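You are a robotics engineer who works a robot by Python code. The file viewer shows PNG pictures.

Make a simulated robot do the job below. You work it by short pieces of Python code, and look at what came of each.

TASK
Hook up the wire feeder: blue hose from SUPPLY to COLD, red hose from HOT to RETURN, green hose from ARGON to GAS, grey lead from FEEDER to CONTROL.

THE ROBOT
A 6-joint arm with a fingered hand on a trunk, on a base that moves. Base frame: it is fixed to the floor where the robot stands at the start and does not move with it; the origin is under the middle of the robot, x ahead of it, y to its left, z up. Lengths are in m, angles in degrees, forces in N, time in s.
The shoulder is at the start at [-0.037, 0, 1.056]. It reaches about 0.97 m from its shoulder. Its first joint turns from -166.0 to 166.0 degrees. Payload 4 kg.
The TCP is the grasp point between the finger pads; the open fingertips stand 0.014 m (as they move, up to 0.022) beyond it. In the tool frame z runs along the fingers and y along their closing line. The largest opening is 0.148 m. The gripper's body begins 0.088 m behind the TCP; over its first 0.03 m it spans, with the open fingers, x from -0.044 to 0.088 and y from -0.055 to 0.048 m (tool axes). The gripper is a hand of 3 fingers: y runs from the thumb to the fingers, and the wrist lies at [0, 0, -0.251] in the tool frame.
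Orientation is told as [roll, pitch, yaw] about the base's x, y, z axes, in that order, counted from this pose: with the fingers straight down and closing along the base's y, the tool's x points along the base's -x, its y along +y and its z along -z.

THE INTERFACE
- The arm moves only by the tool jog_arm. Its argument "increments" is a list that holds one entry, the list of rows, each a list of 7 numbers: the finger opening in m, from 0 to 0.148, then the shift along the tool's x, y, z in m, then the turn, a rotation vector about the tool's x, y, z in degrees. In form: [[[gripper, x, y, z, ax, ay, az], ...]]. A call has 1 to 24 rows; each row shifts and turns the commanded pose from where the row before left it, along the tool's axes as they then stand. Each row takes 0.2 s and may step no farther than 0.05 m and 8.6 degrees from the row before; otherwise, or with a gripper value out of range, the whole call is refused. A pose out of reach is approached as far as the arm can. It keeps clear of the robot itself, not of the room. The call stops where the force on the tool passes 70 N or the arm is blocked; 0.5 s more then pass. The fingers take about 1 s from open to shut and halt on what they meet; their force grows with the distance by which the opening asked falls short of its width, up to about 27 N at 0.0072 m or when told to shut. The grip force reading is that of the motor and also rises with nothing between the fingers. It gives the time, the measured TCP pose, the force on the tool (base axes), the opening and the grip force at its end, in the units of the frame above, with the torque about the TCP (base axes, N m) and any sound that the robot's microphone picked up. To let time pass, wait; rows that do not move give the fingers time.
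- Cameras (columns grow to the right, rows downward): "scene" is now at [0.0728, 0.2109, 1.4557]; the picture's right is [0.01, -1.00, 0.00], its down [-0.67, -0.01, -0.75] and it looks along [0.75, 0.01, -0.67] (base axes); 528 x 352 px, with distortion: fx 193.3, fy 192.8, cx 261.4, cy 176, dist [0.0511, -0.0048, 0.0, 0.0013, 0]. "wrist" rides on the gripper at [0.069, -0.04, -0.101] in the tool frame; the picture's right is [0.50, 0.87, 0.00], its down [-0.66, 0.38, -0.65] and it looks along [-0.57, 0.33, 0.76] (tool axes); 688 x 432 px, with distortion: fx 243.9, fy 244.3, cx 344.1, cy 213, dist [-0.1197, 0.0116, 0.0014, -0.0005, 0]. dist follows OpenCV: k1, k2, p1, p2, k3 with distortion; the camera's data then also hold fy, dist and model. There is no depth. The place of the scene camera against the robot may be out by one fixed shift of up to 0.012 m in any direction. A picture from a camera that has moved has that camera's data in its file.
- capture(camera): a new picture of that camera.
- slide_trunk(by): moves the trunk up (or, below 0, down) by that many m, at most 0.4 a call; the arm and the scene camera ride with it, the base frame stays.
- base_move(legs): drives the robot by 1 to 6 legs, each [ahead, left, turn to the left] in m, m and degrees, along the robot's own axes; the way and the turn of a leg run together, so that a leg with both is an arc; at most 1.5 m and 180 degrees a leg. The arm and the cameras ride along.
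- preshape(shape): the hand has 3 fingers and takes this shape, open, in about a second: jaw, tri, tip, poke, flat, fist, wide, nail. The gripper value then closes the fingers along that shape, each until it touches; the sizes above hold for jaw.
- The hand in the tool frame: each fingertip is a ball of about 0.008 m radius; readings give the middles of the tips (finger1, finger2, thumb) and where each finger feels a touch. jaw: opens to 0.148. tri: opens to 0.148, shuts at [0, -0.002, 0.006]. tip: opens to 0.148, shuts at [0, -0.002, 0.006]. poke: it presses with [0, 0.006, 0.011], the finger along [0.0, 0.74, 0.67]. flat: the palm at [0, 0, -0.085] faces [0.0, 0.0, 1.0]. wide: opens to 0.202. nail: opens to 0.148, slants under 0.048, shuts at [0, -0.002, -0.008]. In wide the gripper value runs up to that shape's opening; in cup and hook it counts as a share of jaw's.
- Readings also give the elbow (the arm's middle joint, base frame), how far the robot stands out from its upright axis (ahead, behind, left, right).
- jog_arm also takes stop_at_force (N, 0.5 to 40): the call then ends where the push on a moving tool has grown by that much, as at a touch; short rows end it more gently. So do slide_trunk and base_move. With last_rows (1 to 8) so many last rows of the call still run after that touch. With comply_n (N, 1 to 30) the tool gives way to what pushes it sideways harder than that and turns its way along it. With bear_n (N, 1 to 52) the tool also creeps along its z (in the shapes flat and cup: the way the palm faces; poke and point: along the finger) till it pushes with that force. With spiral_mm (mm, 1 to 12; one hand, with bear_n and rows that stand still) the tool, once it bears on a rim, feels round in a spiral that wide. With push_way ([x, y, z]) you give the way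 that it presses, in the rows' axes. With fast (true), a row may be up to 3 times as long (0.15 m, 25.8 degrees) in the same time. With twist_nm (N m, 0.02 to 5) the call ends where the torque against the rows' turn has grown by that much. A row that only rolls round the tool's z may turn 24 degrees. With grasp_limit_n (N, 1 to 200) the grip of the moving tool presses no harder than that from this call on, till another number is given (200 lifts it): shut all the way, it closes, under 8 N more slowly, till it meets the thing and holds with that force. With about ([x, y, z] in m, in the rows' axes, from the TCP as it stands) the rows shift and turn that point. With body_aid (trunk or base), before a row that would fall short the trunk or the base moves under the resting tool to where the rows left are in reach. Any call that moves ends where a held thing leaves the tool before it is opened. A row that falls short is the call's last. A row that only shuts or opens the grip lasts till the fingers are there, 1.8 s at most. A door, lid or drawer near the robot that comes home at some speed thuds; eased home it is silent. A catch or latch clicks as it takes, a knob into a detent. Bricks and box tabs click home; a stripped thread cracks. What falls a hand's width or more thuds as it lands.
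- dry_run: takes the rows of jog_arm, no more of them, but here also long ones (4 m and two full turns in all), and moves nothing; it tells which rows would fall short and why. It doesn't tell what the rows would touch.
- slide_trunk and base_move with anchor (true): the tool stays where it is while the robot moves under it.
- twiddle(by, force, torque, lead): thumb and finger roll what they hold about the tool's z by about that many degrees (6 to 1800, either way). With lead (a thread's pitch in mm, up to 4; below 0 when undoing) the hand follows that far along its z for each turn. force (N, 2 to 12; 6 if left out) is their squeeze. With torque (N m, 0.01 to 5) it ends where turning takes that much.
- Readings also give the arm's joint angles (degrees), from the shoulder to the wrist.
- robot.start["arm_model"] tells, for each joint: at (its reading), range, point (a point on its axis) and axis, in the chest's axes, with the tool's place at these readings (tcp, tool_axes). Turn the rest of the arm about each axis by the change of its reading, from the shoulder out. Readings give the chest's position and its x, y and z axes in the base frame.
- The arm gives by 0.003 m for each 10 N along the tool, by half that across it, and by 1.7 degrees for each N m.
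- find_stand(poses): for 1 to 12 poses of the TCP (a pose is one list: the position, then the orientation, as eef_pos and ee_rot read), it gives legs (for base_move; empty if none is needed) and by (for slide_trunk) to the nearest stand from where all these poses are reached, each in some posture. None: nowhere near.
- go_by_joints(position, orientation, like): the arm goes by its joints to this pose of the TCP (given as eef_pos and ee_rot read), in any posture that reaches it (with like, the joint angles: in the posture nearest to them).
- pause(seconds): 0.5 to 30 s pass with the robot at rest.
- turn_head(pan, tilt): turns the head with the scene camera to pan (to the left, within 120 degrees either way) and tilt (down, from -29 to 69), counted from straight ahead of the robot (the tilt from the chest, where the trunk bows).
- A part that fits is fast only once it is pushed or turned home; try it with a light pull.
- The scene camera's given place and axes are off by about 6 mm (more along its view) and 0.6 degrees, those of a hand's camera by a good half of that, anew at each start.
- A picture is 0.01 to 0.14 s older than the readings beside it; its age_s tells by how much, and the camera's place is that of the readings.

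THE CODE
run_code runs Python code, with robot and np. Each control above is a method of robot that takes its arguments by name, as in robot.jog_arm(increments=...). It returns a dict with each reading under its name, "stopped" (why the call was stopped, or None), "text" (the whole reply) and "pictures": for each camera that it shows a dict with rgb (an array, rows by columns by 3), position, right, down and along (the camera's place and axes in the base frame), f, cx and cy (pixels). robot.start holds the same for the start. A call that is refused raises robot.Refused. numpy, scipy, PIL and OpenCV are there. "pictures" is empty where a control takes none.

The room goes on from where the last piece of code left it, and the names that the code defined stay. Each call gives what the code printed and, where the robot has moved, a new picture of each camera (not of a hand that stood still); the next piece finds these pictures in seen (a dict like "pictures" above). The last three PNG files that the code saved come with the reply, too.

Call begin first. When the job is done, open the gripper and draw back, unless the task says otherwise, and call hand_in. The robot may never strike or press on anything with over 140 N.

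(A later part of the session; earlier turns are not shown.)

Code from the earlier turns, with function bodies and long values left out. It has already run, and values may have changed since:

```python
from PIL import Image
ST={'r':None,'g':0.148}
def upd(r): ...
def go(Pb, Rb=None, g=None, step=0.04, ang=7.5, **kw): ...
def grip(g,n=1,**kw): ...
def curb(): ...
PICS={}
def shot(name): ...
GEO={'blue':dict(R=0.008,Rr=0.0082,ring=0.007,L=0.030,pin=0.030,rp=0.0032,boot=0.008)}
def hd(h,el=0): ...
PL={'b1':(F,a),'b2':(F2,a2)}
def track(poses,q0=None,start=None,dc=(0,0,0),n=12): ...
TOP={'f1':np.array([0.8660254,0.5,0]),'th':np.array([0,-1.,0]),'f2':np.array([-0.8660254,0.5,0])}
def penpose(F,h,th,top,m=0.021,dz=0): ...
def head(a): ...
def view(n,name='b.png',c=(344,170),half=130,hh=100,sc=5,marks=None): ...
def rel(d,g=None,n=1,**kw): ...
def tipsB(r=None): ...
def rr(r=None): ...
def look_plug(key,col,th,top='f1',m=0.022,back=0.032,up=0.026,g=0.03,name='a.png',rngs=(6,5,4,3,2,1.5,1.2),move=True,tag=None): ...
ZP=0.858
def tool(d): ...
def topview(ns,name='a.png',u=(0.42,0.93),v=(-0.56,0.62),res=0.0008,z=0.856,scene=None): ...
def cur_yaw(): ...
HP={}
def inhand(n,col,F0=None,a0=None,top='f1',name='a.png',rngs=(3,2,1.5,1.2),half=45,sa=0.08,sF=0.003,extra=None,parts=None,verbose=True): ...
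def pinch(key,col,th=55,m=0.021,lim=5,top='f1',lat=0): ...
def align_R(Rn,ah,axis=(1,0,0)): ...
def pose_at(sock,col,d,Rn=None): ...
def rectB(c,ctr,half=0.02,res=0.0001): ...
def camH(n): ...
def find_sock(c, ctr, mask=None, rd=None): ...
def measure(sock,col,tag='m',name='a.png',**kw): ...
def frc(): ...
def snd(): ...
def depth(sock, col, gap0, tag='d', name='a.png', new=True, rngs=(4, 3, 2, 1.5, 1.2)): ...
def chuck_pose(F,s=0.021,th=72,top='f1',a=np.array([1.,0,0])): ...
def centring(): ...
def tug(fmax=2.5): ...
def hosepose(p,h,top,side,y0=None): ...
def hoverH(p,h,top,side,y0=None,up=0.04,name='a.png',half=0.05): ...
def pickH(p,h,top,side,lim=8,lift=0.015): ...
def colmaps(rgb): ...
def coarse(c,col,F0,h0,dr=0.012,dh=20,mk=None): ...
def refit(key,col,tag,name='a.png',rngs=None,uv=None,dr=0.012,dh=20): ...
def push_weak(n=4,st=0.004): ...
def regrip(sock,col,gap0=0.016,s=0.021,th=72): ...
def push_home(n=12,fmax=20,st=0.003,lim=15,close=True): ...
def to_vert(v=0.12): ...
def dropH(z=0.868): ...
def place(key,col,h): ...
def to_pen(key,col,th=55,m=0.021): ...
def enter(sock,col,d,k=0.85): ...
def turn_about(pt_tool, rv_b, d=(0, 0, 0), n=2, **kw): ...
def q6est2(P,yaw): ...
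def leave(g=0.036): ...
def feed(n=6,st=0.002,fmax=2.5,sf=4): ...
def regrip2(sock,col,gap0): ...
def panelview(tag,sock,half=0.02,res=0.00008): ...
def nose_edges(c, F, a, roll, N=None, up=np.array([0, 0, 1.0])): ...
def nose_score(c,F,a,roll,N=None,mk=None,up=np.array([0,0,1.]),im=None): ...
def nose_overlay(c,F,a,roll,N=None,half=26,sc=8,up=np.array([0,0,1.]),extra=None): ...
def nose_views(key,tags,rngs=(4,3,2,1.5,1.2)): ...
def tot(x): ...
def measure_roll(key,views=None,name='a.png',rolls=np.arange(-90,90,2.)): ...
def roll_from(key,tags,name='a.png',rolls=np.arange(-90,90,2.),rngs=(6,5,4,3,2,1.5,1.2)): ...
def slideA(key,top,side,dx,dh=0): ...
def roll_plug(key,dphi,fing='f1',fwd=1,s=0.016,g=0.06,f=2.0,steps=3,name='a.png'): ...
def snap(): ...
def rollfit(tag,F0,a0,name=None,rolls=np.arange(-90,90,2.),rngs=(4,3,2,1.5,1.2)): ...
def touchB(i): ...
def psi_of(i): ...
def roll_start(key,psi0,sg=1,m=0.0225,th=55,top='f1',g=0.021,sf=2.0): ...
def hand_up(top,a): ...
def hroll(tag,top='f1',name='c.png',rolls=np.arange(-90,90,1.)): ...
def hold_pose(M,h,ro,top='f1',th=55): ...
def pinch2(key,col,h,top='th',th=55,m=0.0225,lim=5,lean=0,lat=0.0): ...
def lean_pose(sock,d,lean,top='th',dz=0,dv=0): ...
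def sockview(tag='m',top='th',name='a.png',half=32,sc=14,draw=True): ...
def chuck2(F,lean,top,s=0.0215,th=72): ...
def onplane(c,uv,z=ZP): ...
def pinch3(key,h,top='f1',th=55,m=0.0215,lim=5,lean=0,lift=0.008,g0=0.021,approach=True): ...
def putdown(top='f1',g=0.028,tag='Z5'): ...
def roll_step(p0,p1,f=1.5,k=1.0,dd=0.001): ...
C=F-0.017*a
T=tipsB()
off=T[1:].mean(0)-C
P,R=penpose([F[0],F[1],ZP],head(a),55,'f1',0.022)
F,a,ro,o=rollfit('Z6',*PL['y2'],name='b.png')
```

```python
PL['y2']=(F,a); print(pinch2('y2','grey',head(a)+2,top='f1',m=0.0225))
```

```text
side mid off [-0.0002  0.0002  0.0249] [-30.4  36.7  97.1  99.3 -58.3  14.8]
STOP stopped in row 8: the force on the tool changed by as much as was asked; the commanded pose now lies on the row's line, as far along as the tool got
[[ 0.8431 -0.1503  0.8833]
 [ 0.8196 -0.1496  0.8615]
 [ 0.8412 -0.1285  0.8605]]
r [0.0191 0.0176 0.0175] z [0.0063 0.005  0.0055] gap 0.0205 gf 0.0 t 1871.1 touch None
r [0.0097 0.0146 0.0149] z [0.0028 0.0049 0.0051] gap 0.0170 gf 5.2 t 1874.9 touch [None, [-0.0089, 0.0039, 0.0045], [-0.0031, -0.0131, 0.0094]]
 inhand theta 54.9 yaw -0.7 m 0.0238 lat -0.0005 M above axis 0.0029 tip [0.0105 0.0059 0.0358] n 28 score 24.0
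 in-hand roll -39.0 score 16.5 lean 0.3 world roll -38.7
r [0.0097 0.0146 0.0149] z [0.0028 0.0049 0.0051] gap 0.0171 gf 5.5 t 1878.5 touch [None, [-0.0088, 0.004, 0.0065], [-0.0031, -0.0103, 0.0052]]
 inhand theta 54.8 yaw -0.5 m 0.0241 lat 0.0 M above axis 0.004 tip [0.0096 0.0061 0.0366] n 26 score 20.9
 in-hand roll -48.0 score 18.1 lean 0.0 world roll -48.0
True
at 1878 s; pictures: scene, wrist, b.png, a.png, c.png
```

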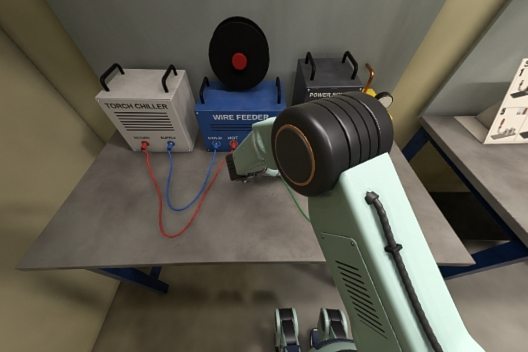

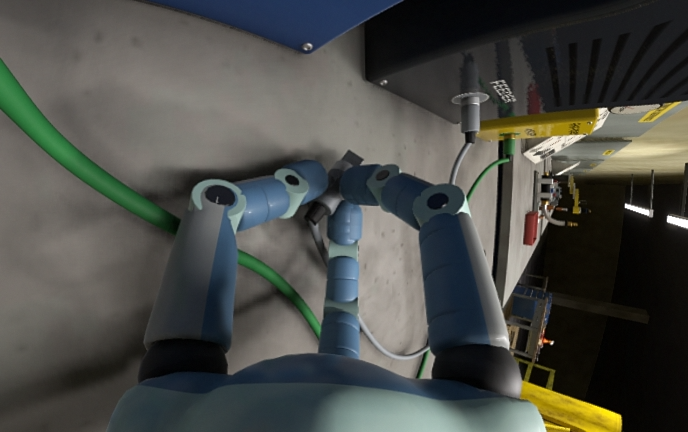

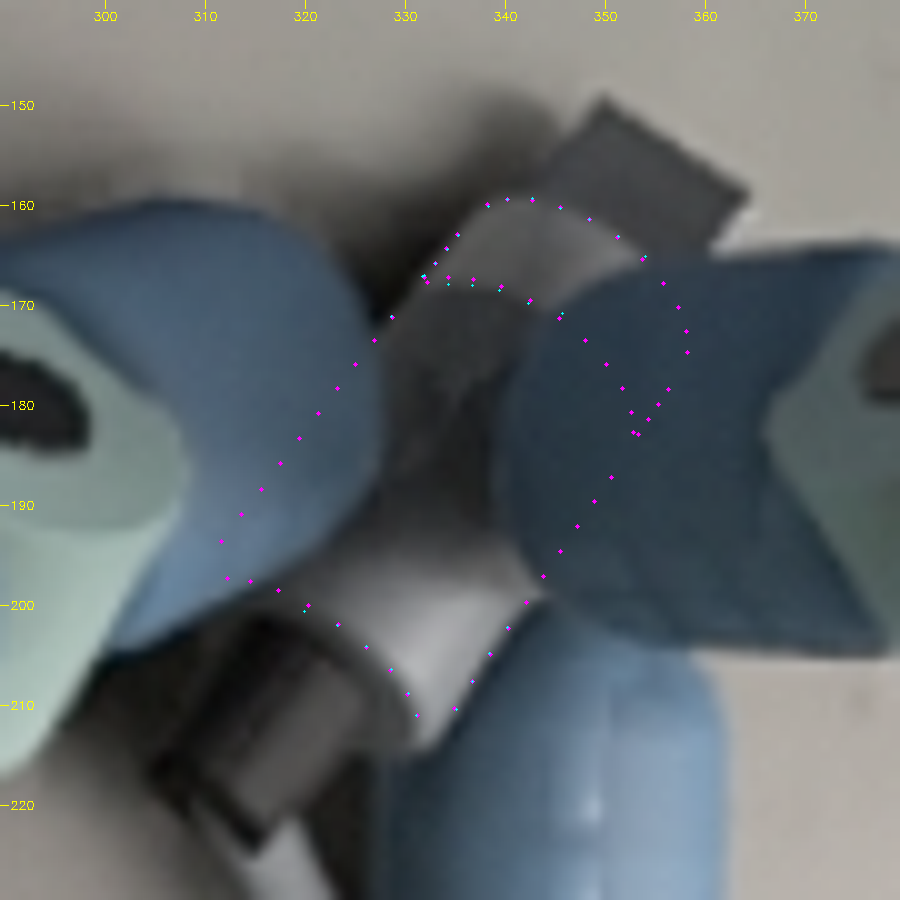

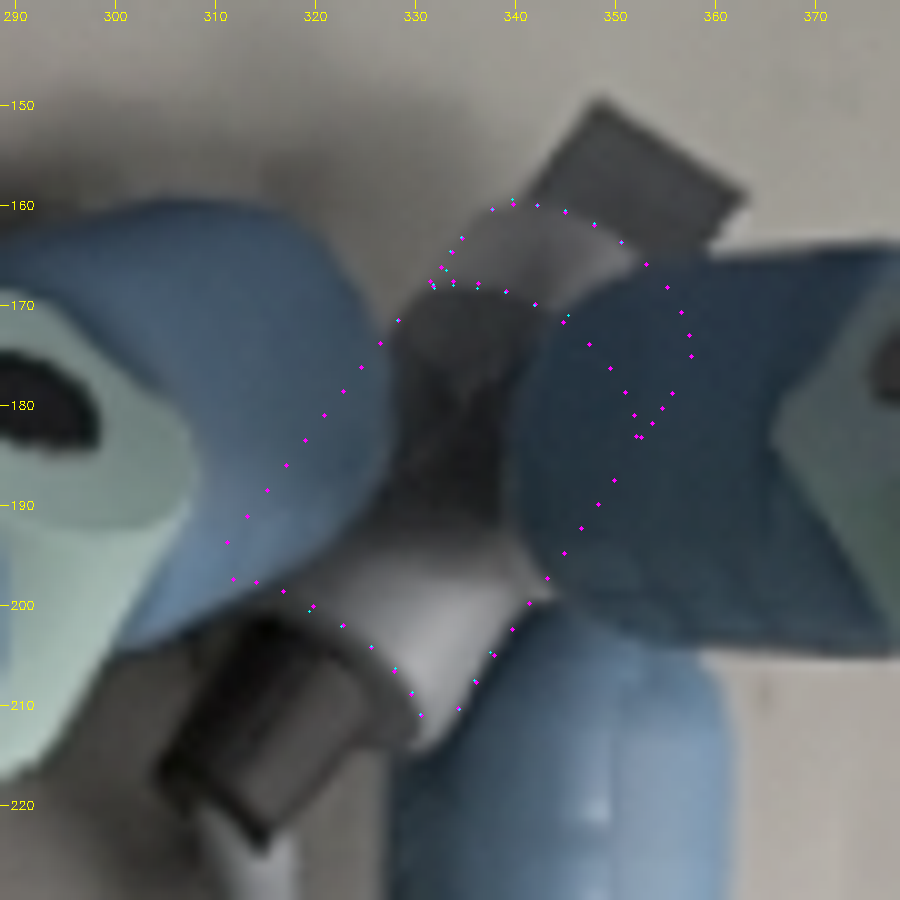

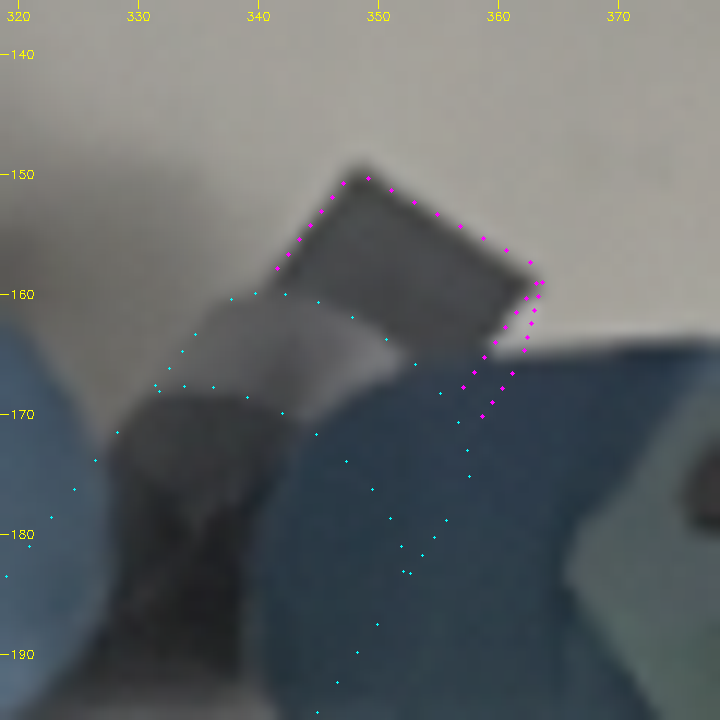

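```python
P,R=hold_pose([0.826,-0.165,0.868],-4,0); r=go(P,R,step=0.005,ang=4); print(rr())
r=rel([0,0,-0.012],n=10,stop_at_force=1.5); print(tipsB()[:,2],rr()); shot('p4'); inhand('p4','grey',name=None); hroll('p4',name=None)
r=grip(0.021,3,bear_n=3,push_way=tool([0,0,-1]),grasp_limit_n=5); r=grip(0.021,4,bear_n=5.5,push_way=tool([0,0,-1])); print(tipsB()[:,2],rr(),frc())
r=grip(0.012,5,grasp_limit_n=5,bear_n=5.5,push_way=tool([0,0,-1])); print(tipsB()[:,2],rr(),frc())
shot('p0'); inhand('p0','grey',name='b.png',rngs=(5,4,3,2,1.5,1.2)); hroll('p0',name=None)
r=rel([0,0,0.012],n=3); shot('p1'); print(rr()); inhand('p1','grey'); hroll('p1')
```

```text
r [0.0097 0.0146 0.0149] z [0.0028 0.0049 0.0051] gap 0.0170 gf 5.1 t 1881.1 touch [None, [-0.0089, 0.0041, 0.0056], [-0.0029, -0.0103, 0.0057]]
STOP stopped in row 10: the force on the tool changed by as much as was asked; the commanded pose now lies on the row's line, as far along as the tool got
[0.8762 0.8634 0.8605] r [0.0097 0.0146 0.0149] z [0.0028 0.0049 0.0051] gap 0.0169 gf 4.9 t 1883.6 touch [None, [-0.0087, 0.0047, 0.0063], [-0.0032, -0.0101, 0.0057]]
 inhand theta 54.6 yaw -1.9 m 0.0243 lat -0.0006 M above axis 0.0039 tip [0.0103 0.0054 0.0367] n 27 score 21.4
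 in-hand roll -42.0 score 14.9 lean -0.3 world roll -42.3
[0.8772 0.8626 0.8606] r [0.0116 0.0159 0.0161] z [0.0033 0.0046 0.0048] gap 0.0205 gf 0.1 t 1886.3 touch [None, [-0.0094, 0.0044, 0.0065], [-0.0048, -0.0171, 0.0128]] [-1.4  0.5  5.2]
[0.8734 0.8617 0.8592] r [0.0091 0.0151 0.0143] z [0.0032 0.0047 0.005 ] gap 0.0164 gf 4.6 t 1887.7 touch [[0.0015, 0.0009, 0.007], [-0.0098, 0.005, 0.006], [-0.0039, -0.0129, 0.0086]] [0.4 1.8 4.6]
 inhand theta 54.8 yaw -2.5 m 0.0241 lat -0.0008 M above axis 0.0032 tip [0.011  0.0059 0.036 ] n 27 score 20.9
 in-hand roll -42.0 score 14.6 lean -0.1 world roll -42.1
r [0.0104 0.0158 0.0143] z [0.0046 0.0063 0.005 ] gap 0.0156 gf 3.1 t 1889.5 touch [None, [-0.01, 0.0045, 0.0072], [-0.003, -0.0098, 0.0059]]
 inhand theta 55.4 yaw 0.3 m 0.0246 lat 0.0003 M above axis 0.0031 tip [0.0092 0.0069 0.0374] n 26 score 18.1
 in-hand roll -57.0 score 9.9 lean -0.2 world roll -57.2
at 1890 s; pictures: scene, wrist, b.png, a.png, c.png
```

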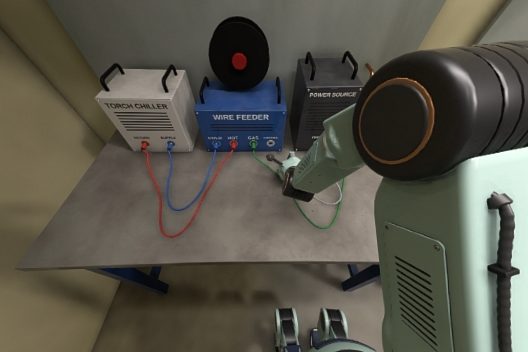

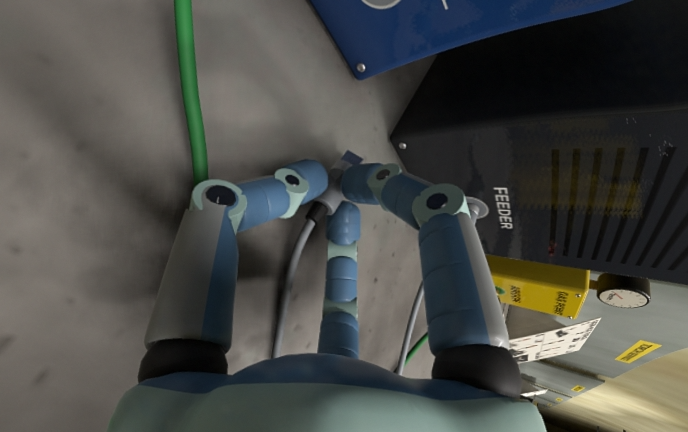

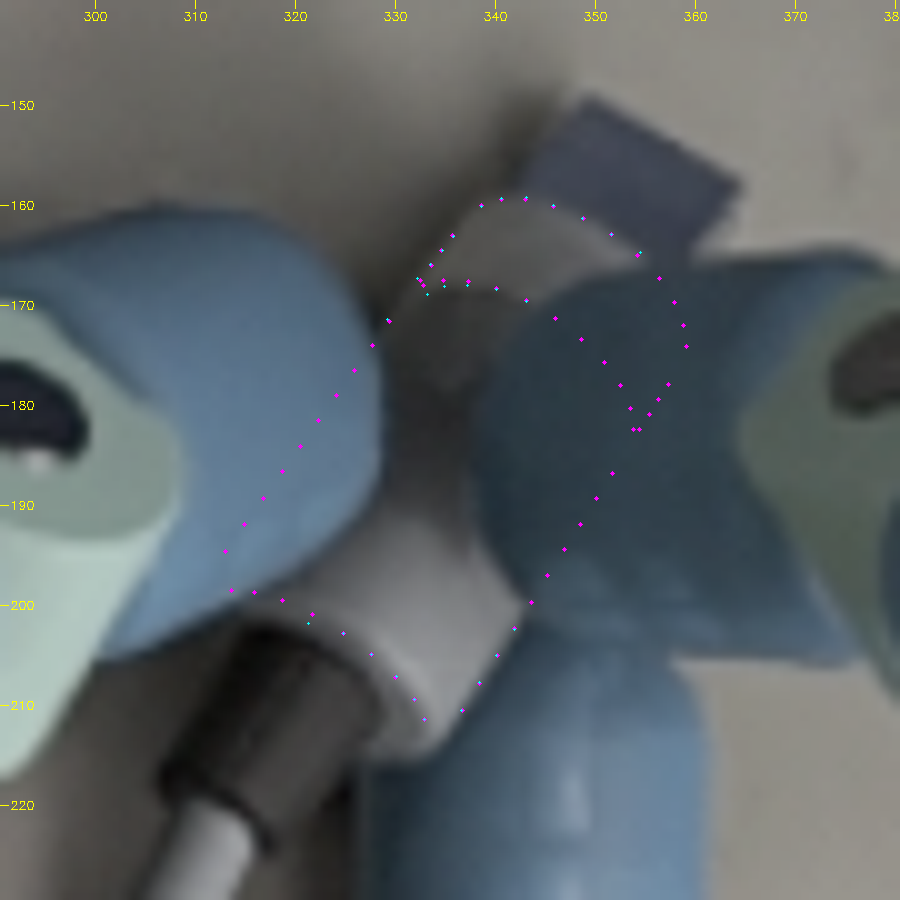

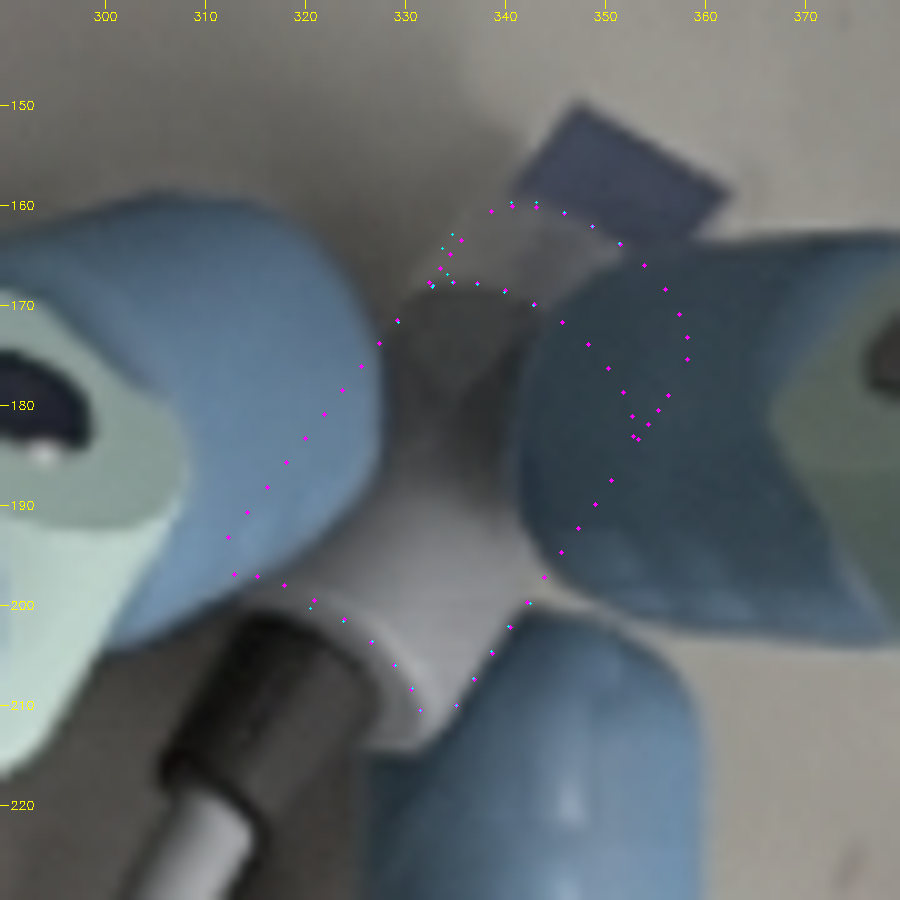

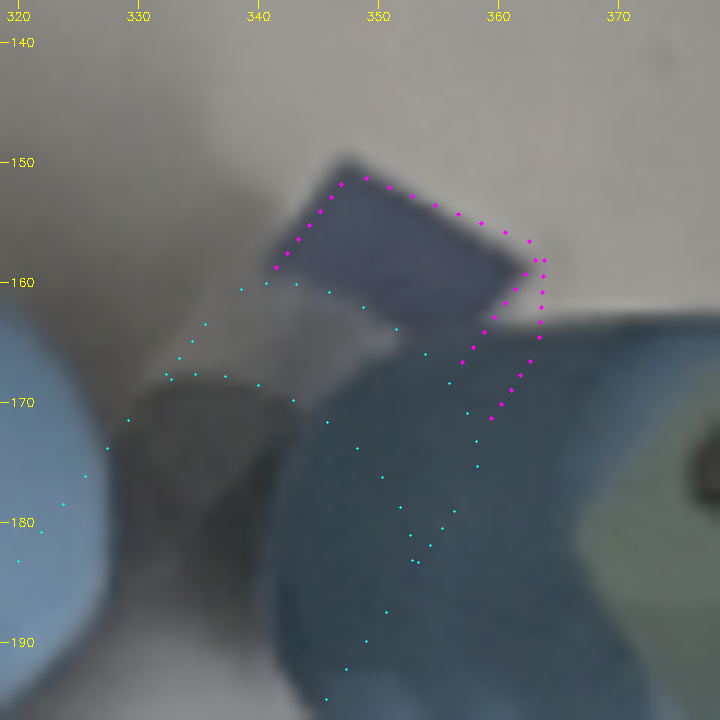

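```python
r=rel([0,0,-0.014],n=10,stop_at_force=1.5); print(tipsB()[:,2],rr())
r=rel([0,0,0.0008]); r=grip(0.029,3); print(rr()); P,R=curb(); Fw=P+R@HP['F']; aw=R@HP['a']; PL['y2']=(np.array([Fw[0],Fw[1],ZP]),hd(head(aw)))
shot('Z5'); F,a,ro,o5=rollfit('Z5',*PL['y2']); PL['y2']=(F,a)
r=rel([0,0,0.02],n=4); look_plug('y2','grey',55,m=0.022,tag='Z6'); F,a,ro,o6=rollfit('Z6',*PL['y2'])
Image.fromarray(np.hstack([o5,o6])).save('b.png')
```

```text
STOP stopped in row 8: the force on the tool changed by as much as was asked; the commanded pose now lies on the row's line, as far along as the tool got
[0.8734 0.8605 0.8576] r [0.0104 0.0151 0.0161] z [0.0046 0.0059 0.0052] gap 0.0156 gf 3.5 t 1891.7 touch [None, [-0.0108, 0.005, 0.007], [-0.0039, -0.0122, 0.0077]]
r [0.0144 0.0163 0.0206] z [0.0032 0.0038 0.0032] gap 0.0291 gf 0.1 t 1893.7 touch [None, None, [-0.0052, -0.0209, 0.0134]]
Z5 F [ 0.8495 -0.1664  0.858 ] h -7.6 roll -66.0 9.2
y2 F [ 0.8483 -0.1662  0.858 ] head -7.7 score 19.8
Z6 F [ 0.8484 -0.1663  0.8579] h -7.6 roll -56.0 16.4
at 1897 s; pictures: scene, wrist, a.png, b.png
```

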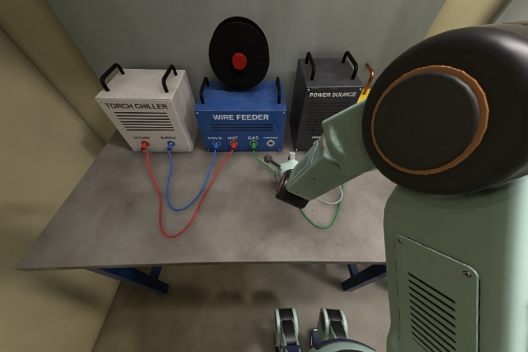

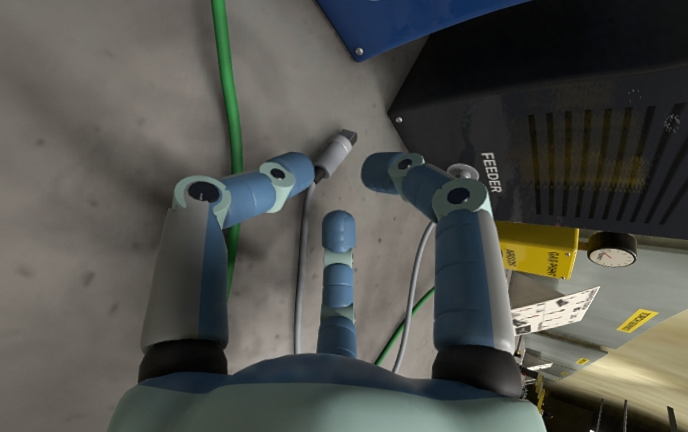

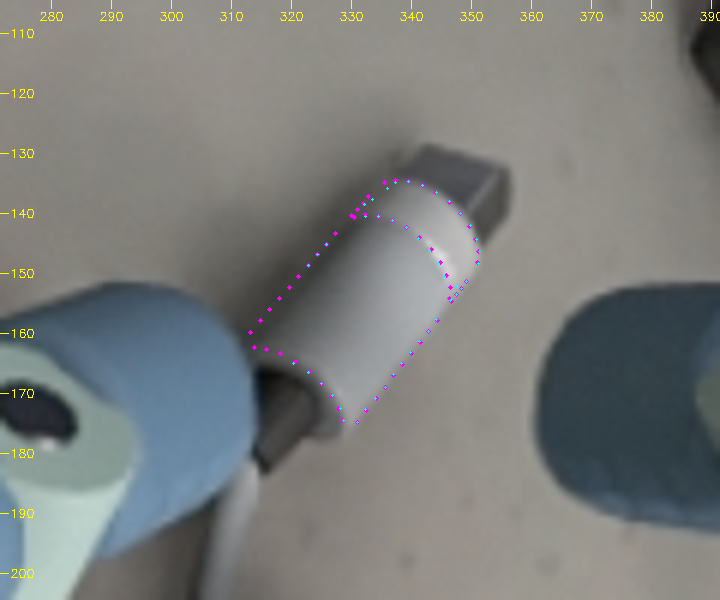

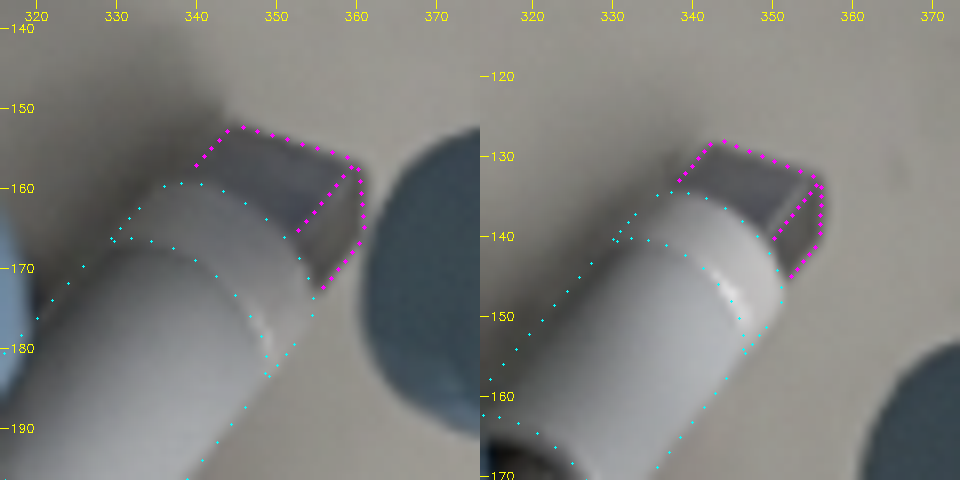

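```python
PL['y2']=(F,a); print(pinch2('y2','grey',head(a)+1,top='f1',m=0.022))
```

```text
side mid off [-0.0002 -0.0005  0.024 ] [-17.1  25.1 122.1  36.5 -36.2  40.2]
STOP stopped in row 8: the force on the tool changed by as much as was asked; the commanded pose now lies on the row's line, as far along as the tool got
[[ 0.8433 -0.1636  0.8811]
 [ 0.8256 -0.1776  0.8586]
 [ 0.8305 -0.1474  0.8582]]
r [0.0186 0.0178 0.0174] z [0.0055 0.0054 0.0065] gap 0.0212 gf 0.0 t 1901.8 touch [None, None, [-0.0041, -0.0188, 0.014]]
r [0.0118 0.0157 0.0153] z [0.0041 0.0062 0.0048] gap 0.0166 gf 4.4 t 1904.2 touch [None, [-0.0096, 0.0034, 0.006], [-0.0045, -0.0122, 0.0093]]
 inhand theta 56.0 yaw -1.2 m 0.0229 lat -0.0002 M above axis 0.001 tip [0.0101 0.0054 0.034 ] n 28 score 19.4
 in-hand roll -59.0 score 10.6 lean -0.1 world roll -59.1
r [0.0113 0.0147 0.0159] z [0.0033 0.0058 0.0058] gap 0.0153 gf 2.9 t 1906.1 touch [None, [-0.011, 0.0025, 0.0064], [-0.0026, -0.0109, 0.006]]
 inhand theta 55.6 yaw 0.8 m 0.0228 lat 0.0008 M above axis 0.0016 tip [0.0089 0.0057 0.0352] n 28 score 18.0
 in-hand roll -67.0 score 14.0 lean -0.2 world roll -67.2
True
at 1906 s; pictures: scene, wrist, b.png, a.png, c.png
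```

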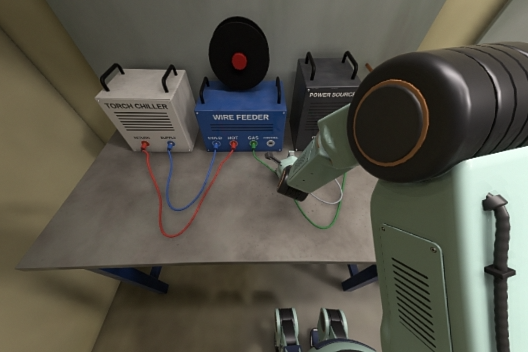

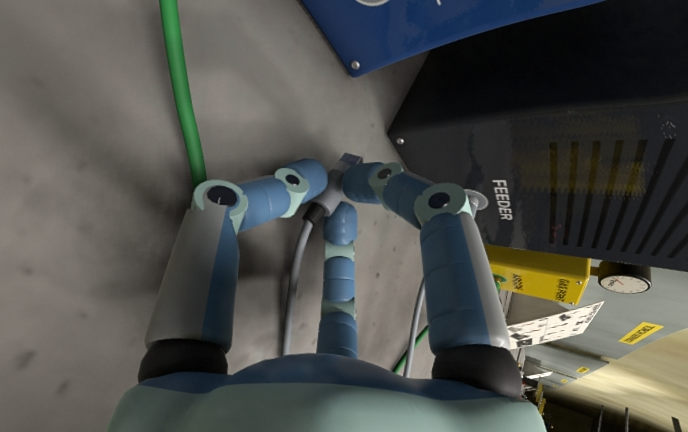

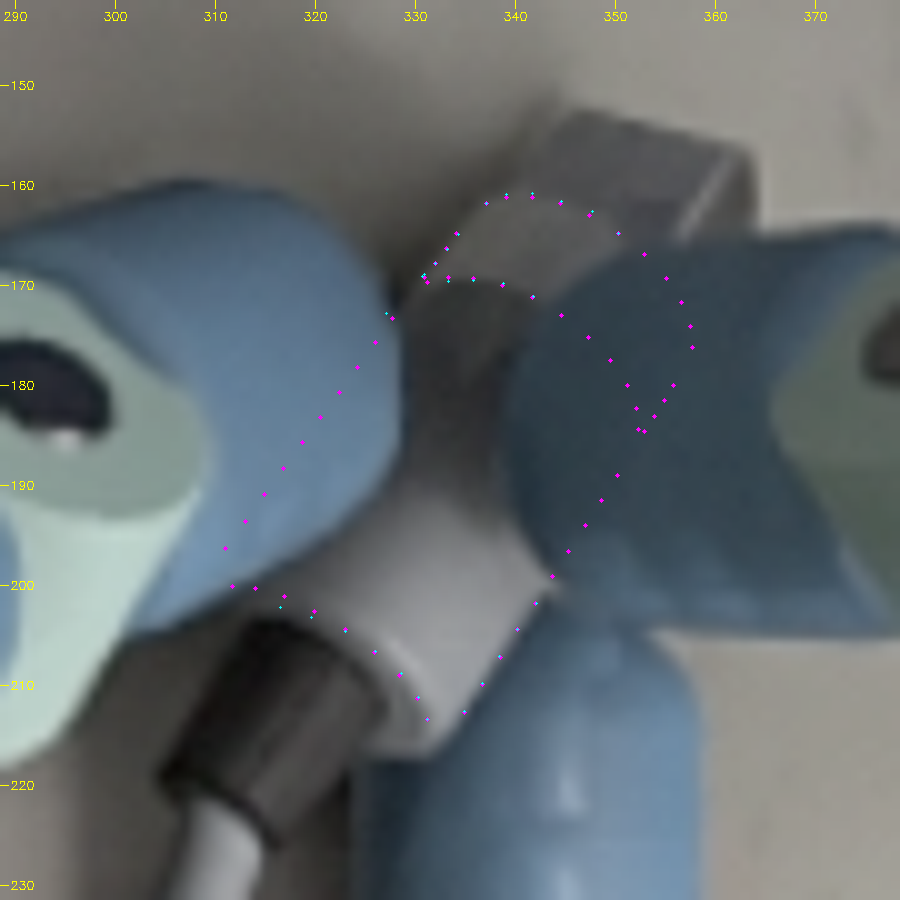

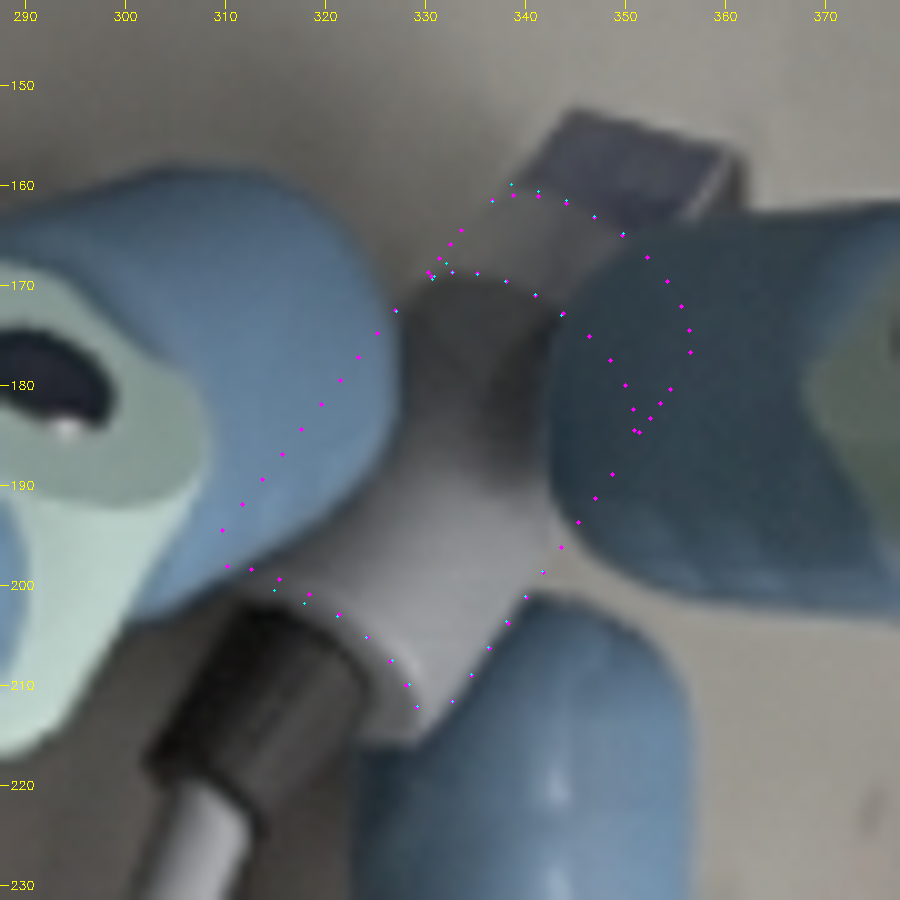

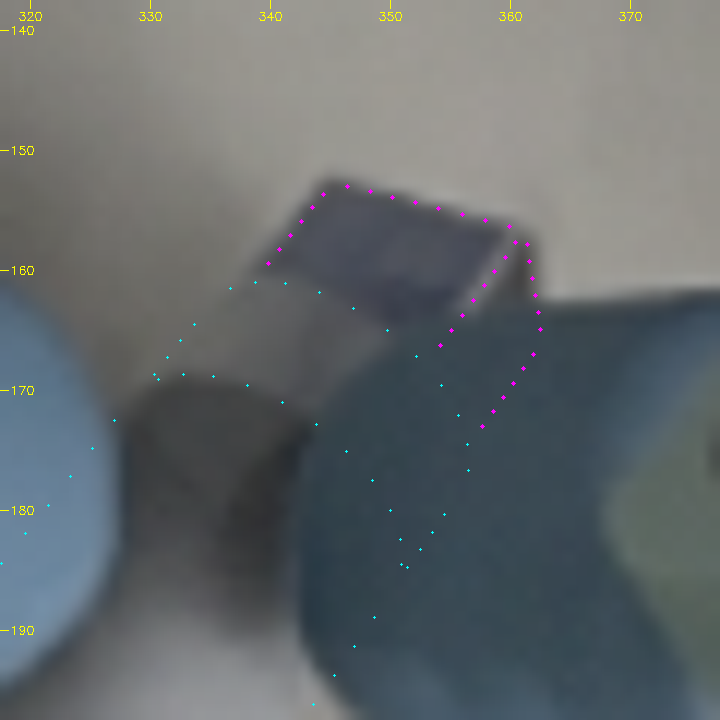

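```python
inhand('p0','grey',name=None)
P1,R1=hold_pose([0.83,-0.145,0.893],0,8); P2,R2=hold_pose([0.835,-0.114,0.91],0,38); P3,R3=lean_pose('CONTROL',0.030,62,top='f1',dz=0.008)
r=go(P1,R1,step=0.008,ang=3); r=go(P2,R2,step=0.008,ang=3); print(rr())
r=go(P3,R3,step=0.008,ang=3,stop_at_force=4); print(rr(),frc())
d,aw=measure('CONTROL','grey',top='f1',name='b.png'); hroll('m','f1',name=None,rolls=np.arange(-80,-45,1.))
tipT=HP['F']+GEO['grey']['pin']*HP['a']; rv=np.degrees(np.cross(aw,[1,0,0])); print(rv)
r=turn_about(tipT,rv,d=[d[0]-0.010,d[1],d[2]],n=6,stop_at_force=3); print(frc(),rr())
d,aw=measure('CONTROL','grey',top='f1',name=None); hroll('m','f1',name=None,rolls=np.arange(-80,-45,1.)); sockview(top='f1')
```

```text
inhand theta 55.9 yaw -1.3 m 0.023 lat -0.0002 M above axis 0.0011 tip [0.0101 0.0054 0.0341] n 28 score 19.5
r [0.0113 0.0158 0.0159] z [0.0033 0.006  0.0058] gap 0.0153 gf 2.9 t 1909.8 touch [None, [-0.0108, 0.0033, 0.0068], [-0.0033, -0.0111, 0.0057]]
r [0.0113 0.0147 0.0159] z [0.0033 0.0049 0.0058] gap 0.0156 gf 2.8 t 1912.0 touch [None, [-0.0095, 0.0035, 0.0061], [-0.003, -0.011, 0.0062]] [ 0.2 -0.5  0.7]
 inhand theta 52.9 yaw -1.8 m 0.0223 lat -0.0009 M above axis 0.0015 tip [0.0121 0.0057 0.0334] n 29 score 23.5
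 hole [ 0.9159 -0.0928  0.9012] rd 0.01425 n 48 | hole-tip [ 0.03   -0.0006 -0.0089] axis yaw -2.0 el 2.0 F [ 0.  -0.1 -0.4] gf 2.5
 in-hand roll -74.0 score 8.0 lean 62.0 world roll -12.0
[-0.      1.985   2.0473]
[ 0.9  0.3 -0.7] r [0.0113 0.0147 0.0159] z [0.0033 0.0049 0.0058] gap 0.0156 gf 2.6 t 1914.1 touch [None, [-0.0085, 0.0047, 0.0059], [-0.0028, -0.0104, 0.0058]]
 inhand theta 51.1 yaw -0.1 m 0.0237 lat 0.0004 M above axis 0.0045 tip [0.0107 0.0069 0.0358] n 29 score 26.9
 hole [ 0.9159 -0.0934  0.9005] rd 0.0144 n 34 | hole-tip [ 0.0084 -0.0001  0.0022] axis yaw -2.6 el -0.7 F [-0.1  0.  -0.4] gf 3.2
 in-hand roll -80.0 score 10.4 lean 62.1 world roll -17.9
at 1915 s; pictures: scene, wrist, b.png, a.png
```

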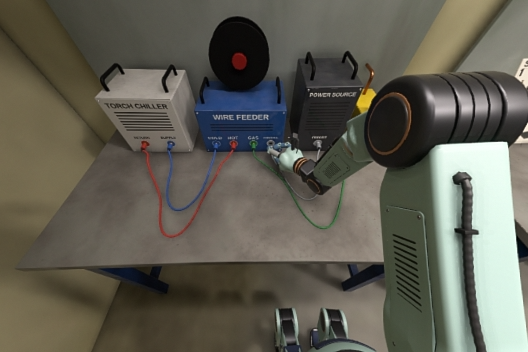

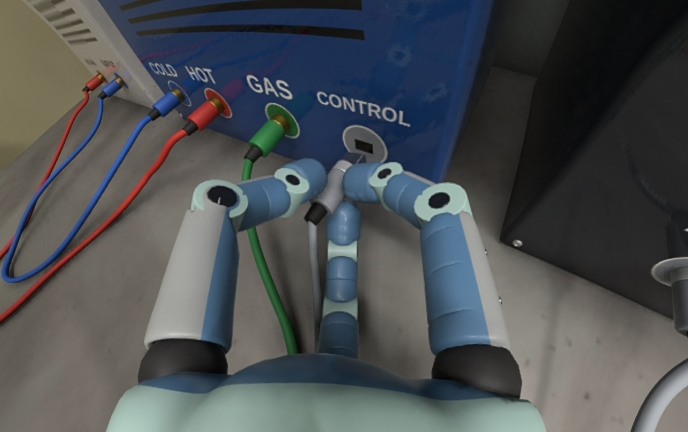

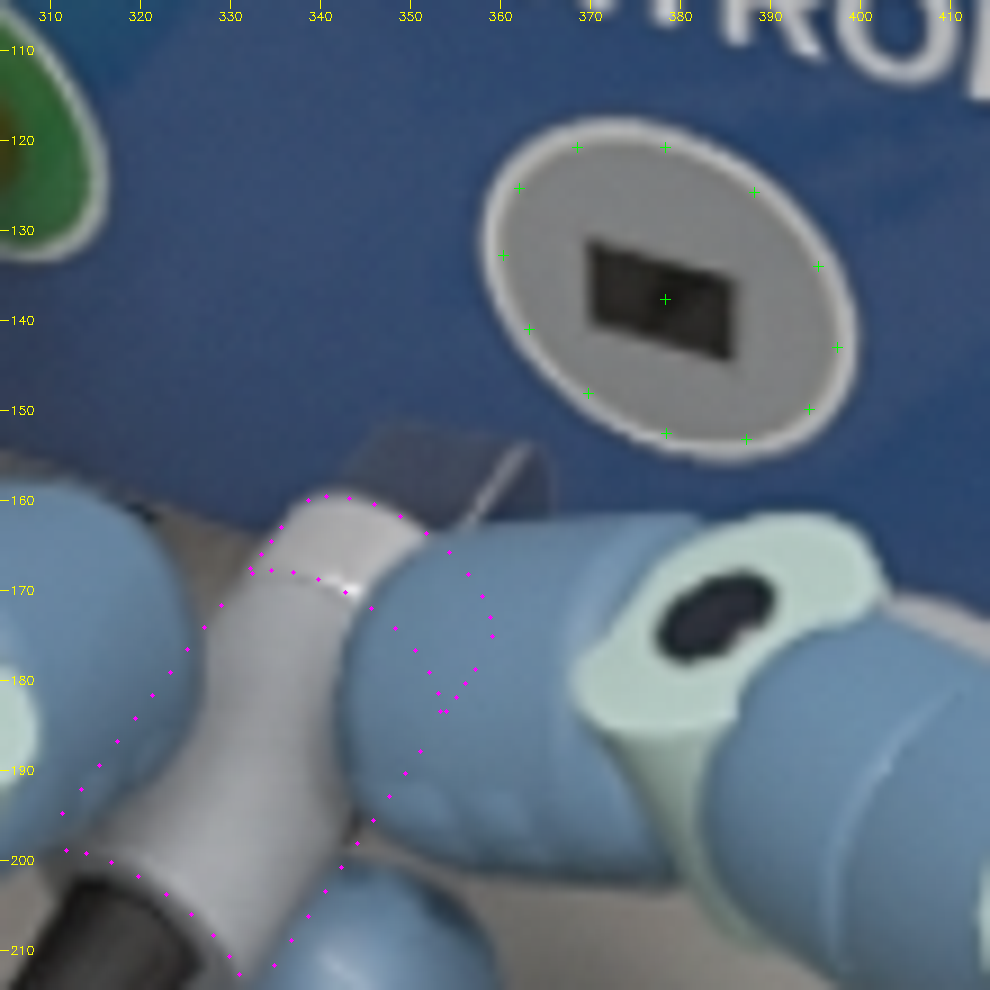

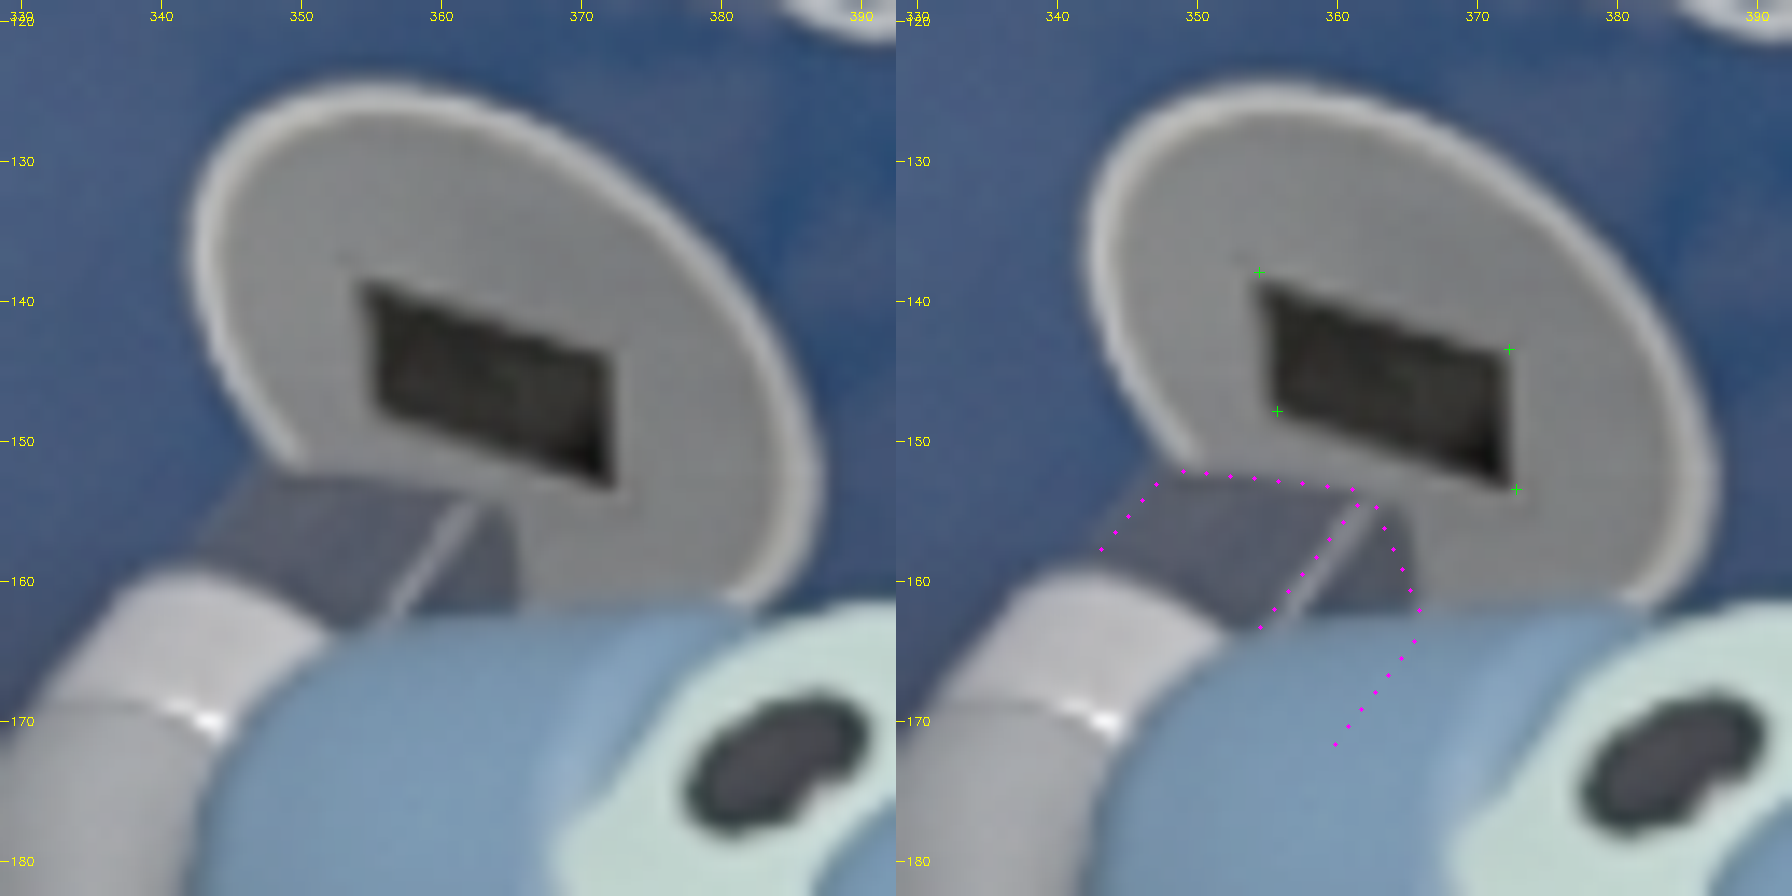

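```python
aT=HP['a'].copy(); T=PICS['m']['tips']; Mt=T[1:].mean(0)
def reset_HP(m=0.0225,above=0.0011,lat=-0.0010,top='f1'):
    T=np.array(ST['r']['fingertips']); Mt=T[1:].mean(0); a=HP['a']; up=hand_up(top,a); l=np.cross(up,a); lt=np.cross([0,0,1.],TOP[top])
    HP['F']=Mt+m*a-above*up+lat*lt
reset_HP(); inhand('m','grey',name=None,sF=0.0004)
tipT=HP['F']+GEO['grey']['pin']*HP['a']; aw=curb()[1]@HP['a']; rv=np.degrees(np.cross(aw,[1,0,0]))+[12,0,0]; print(rv)
r=turn_about(tipT,rv,d=[0,0,0.001],n=6,stop_at_force=3); print(frc(),rr(),r['stopped'])
reset_HP(); d,aw=measure('CONTROL','grey',top='f1',name='b.png',sF=0.0004); hroll('m','f1',name=None,rolls=np.arange(-90,-45,1.)); sockview(top='f1')
```

```text
inhand theta 53.3 yaw -1.7 m 0.022 lat -0.0011 M above axis 0.0011 tip [0.0121 0.0056 0.0331] n 29 score 24.8
[12.     -0.4495 -0.0346]
[-0.6  0.5 -0.9] r [0.0113 0.0147 0.0159] z [0.0033 0.0049 0.0058] gap 0.0156 gf 3.1 t 1916.2 touch [None, [-0.009, 0.0041, 0.0056], [-0.0029, -0.0112, 0.0058]] None
 inhand theta 52.6 yaw -1.7 m 0.022 lat -0.0011 M above axis 0.0012 tip [0.0124 0.0057 0.0329] n 28 score 25.0
 hole [ 0.9159 -0.0929  0.9006] rd 0.01435 n 32 | hole-tip [ 0.0099  0.0006 -0.001 ] axis yaw -0.7 el 0.3 F [-0.1 -0.4  0.1] gf 2.9
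 in-hand roll -75.0 score 9.7 lean 74.2 world roll -0.8
at 1917 s; pictures: scene, wrist, b.png, a.png
```

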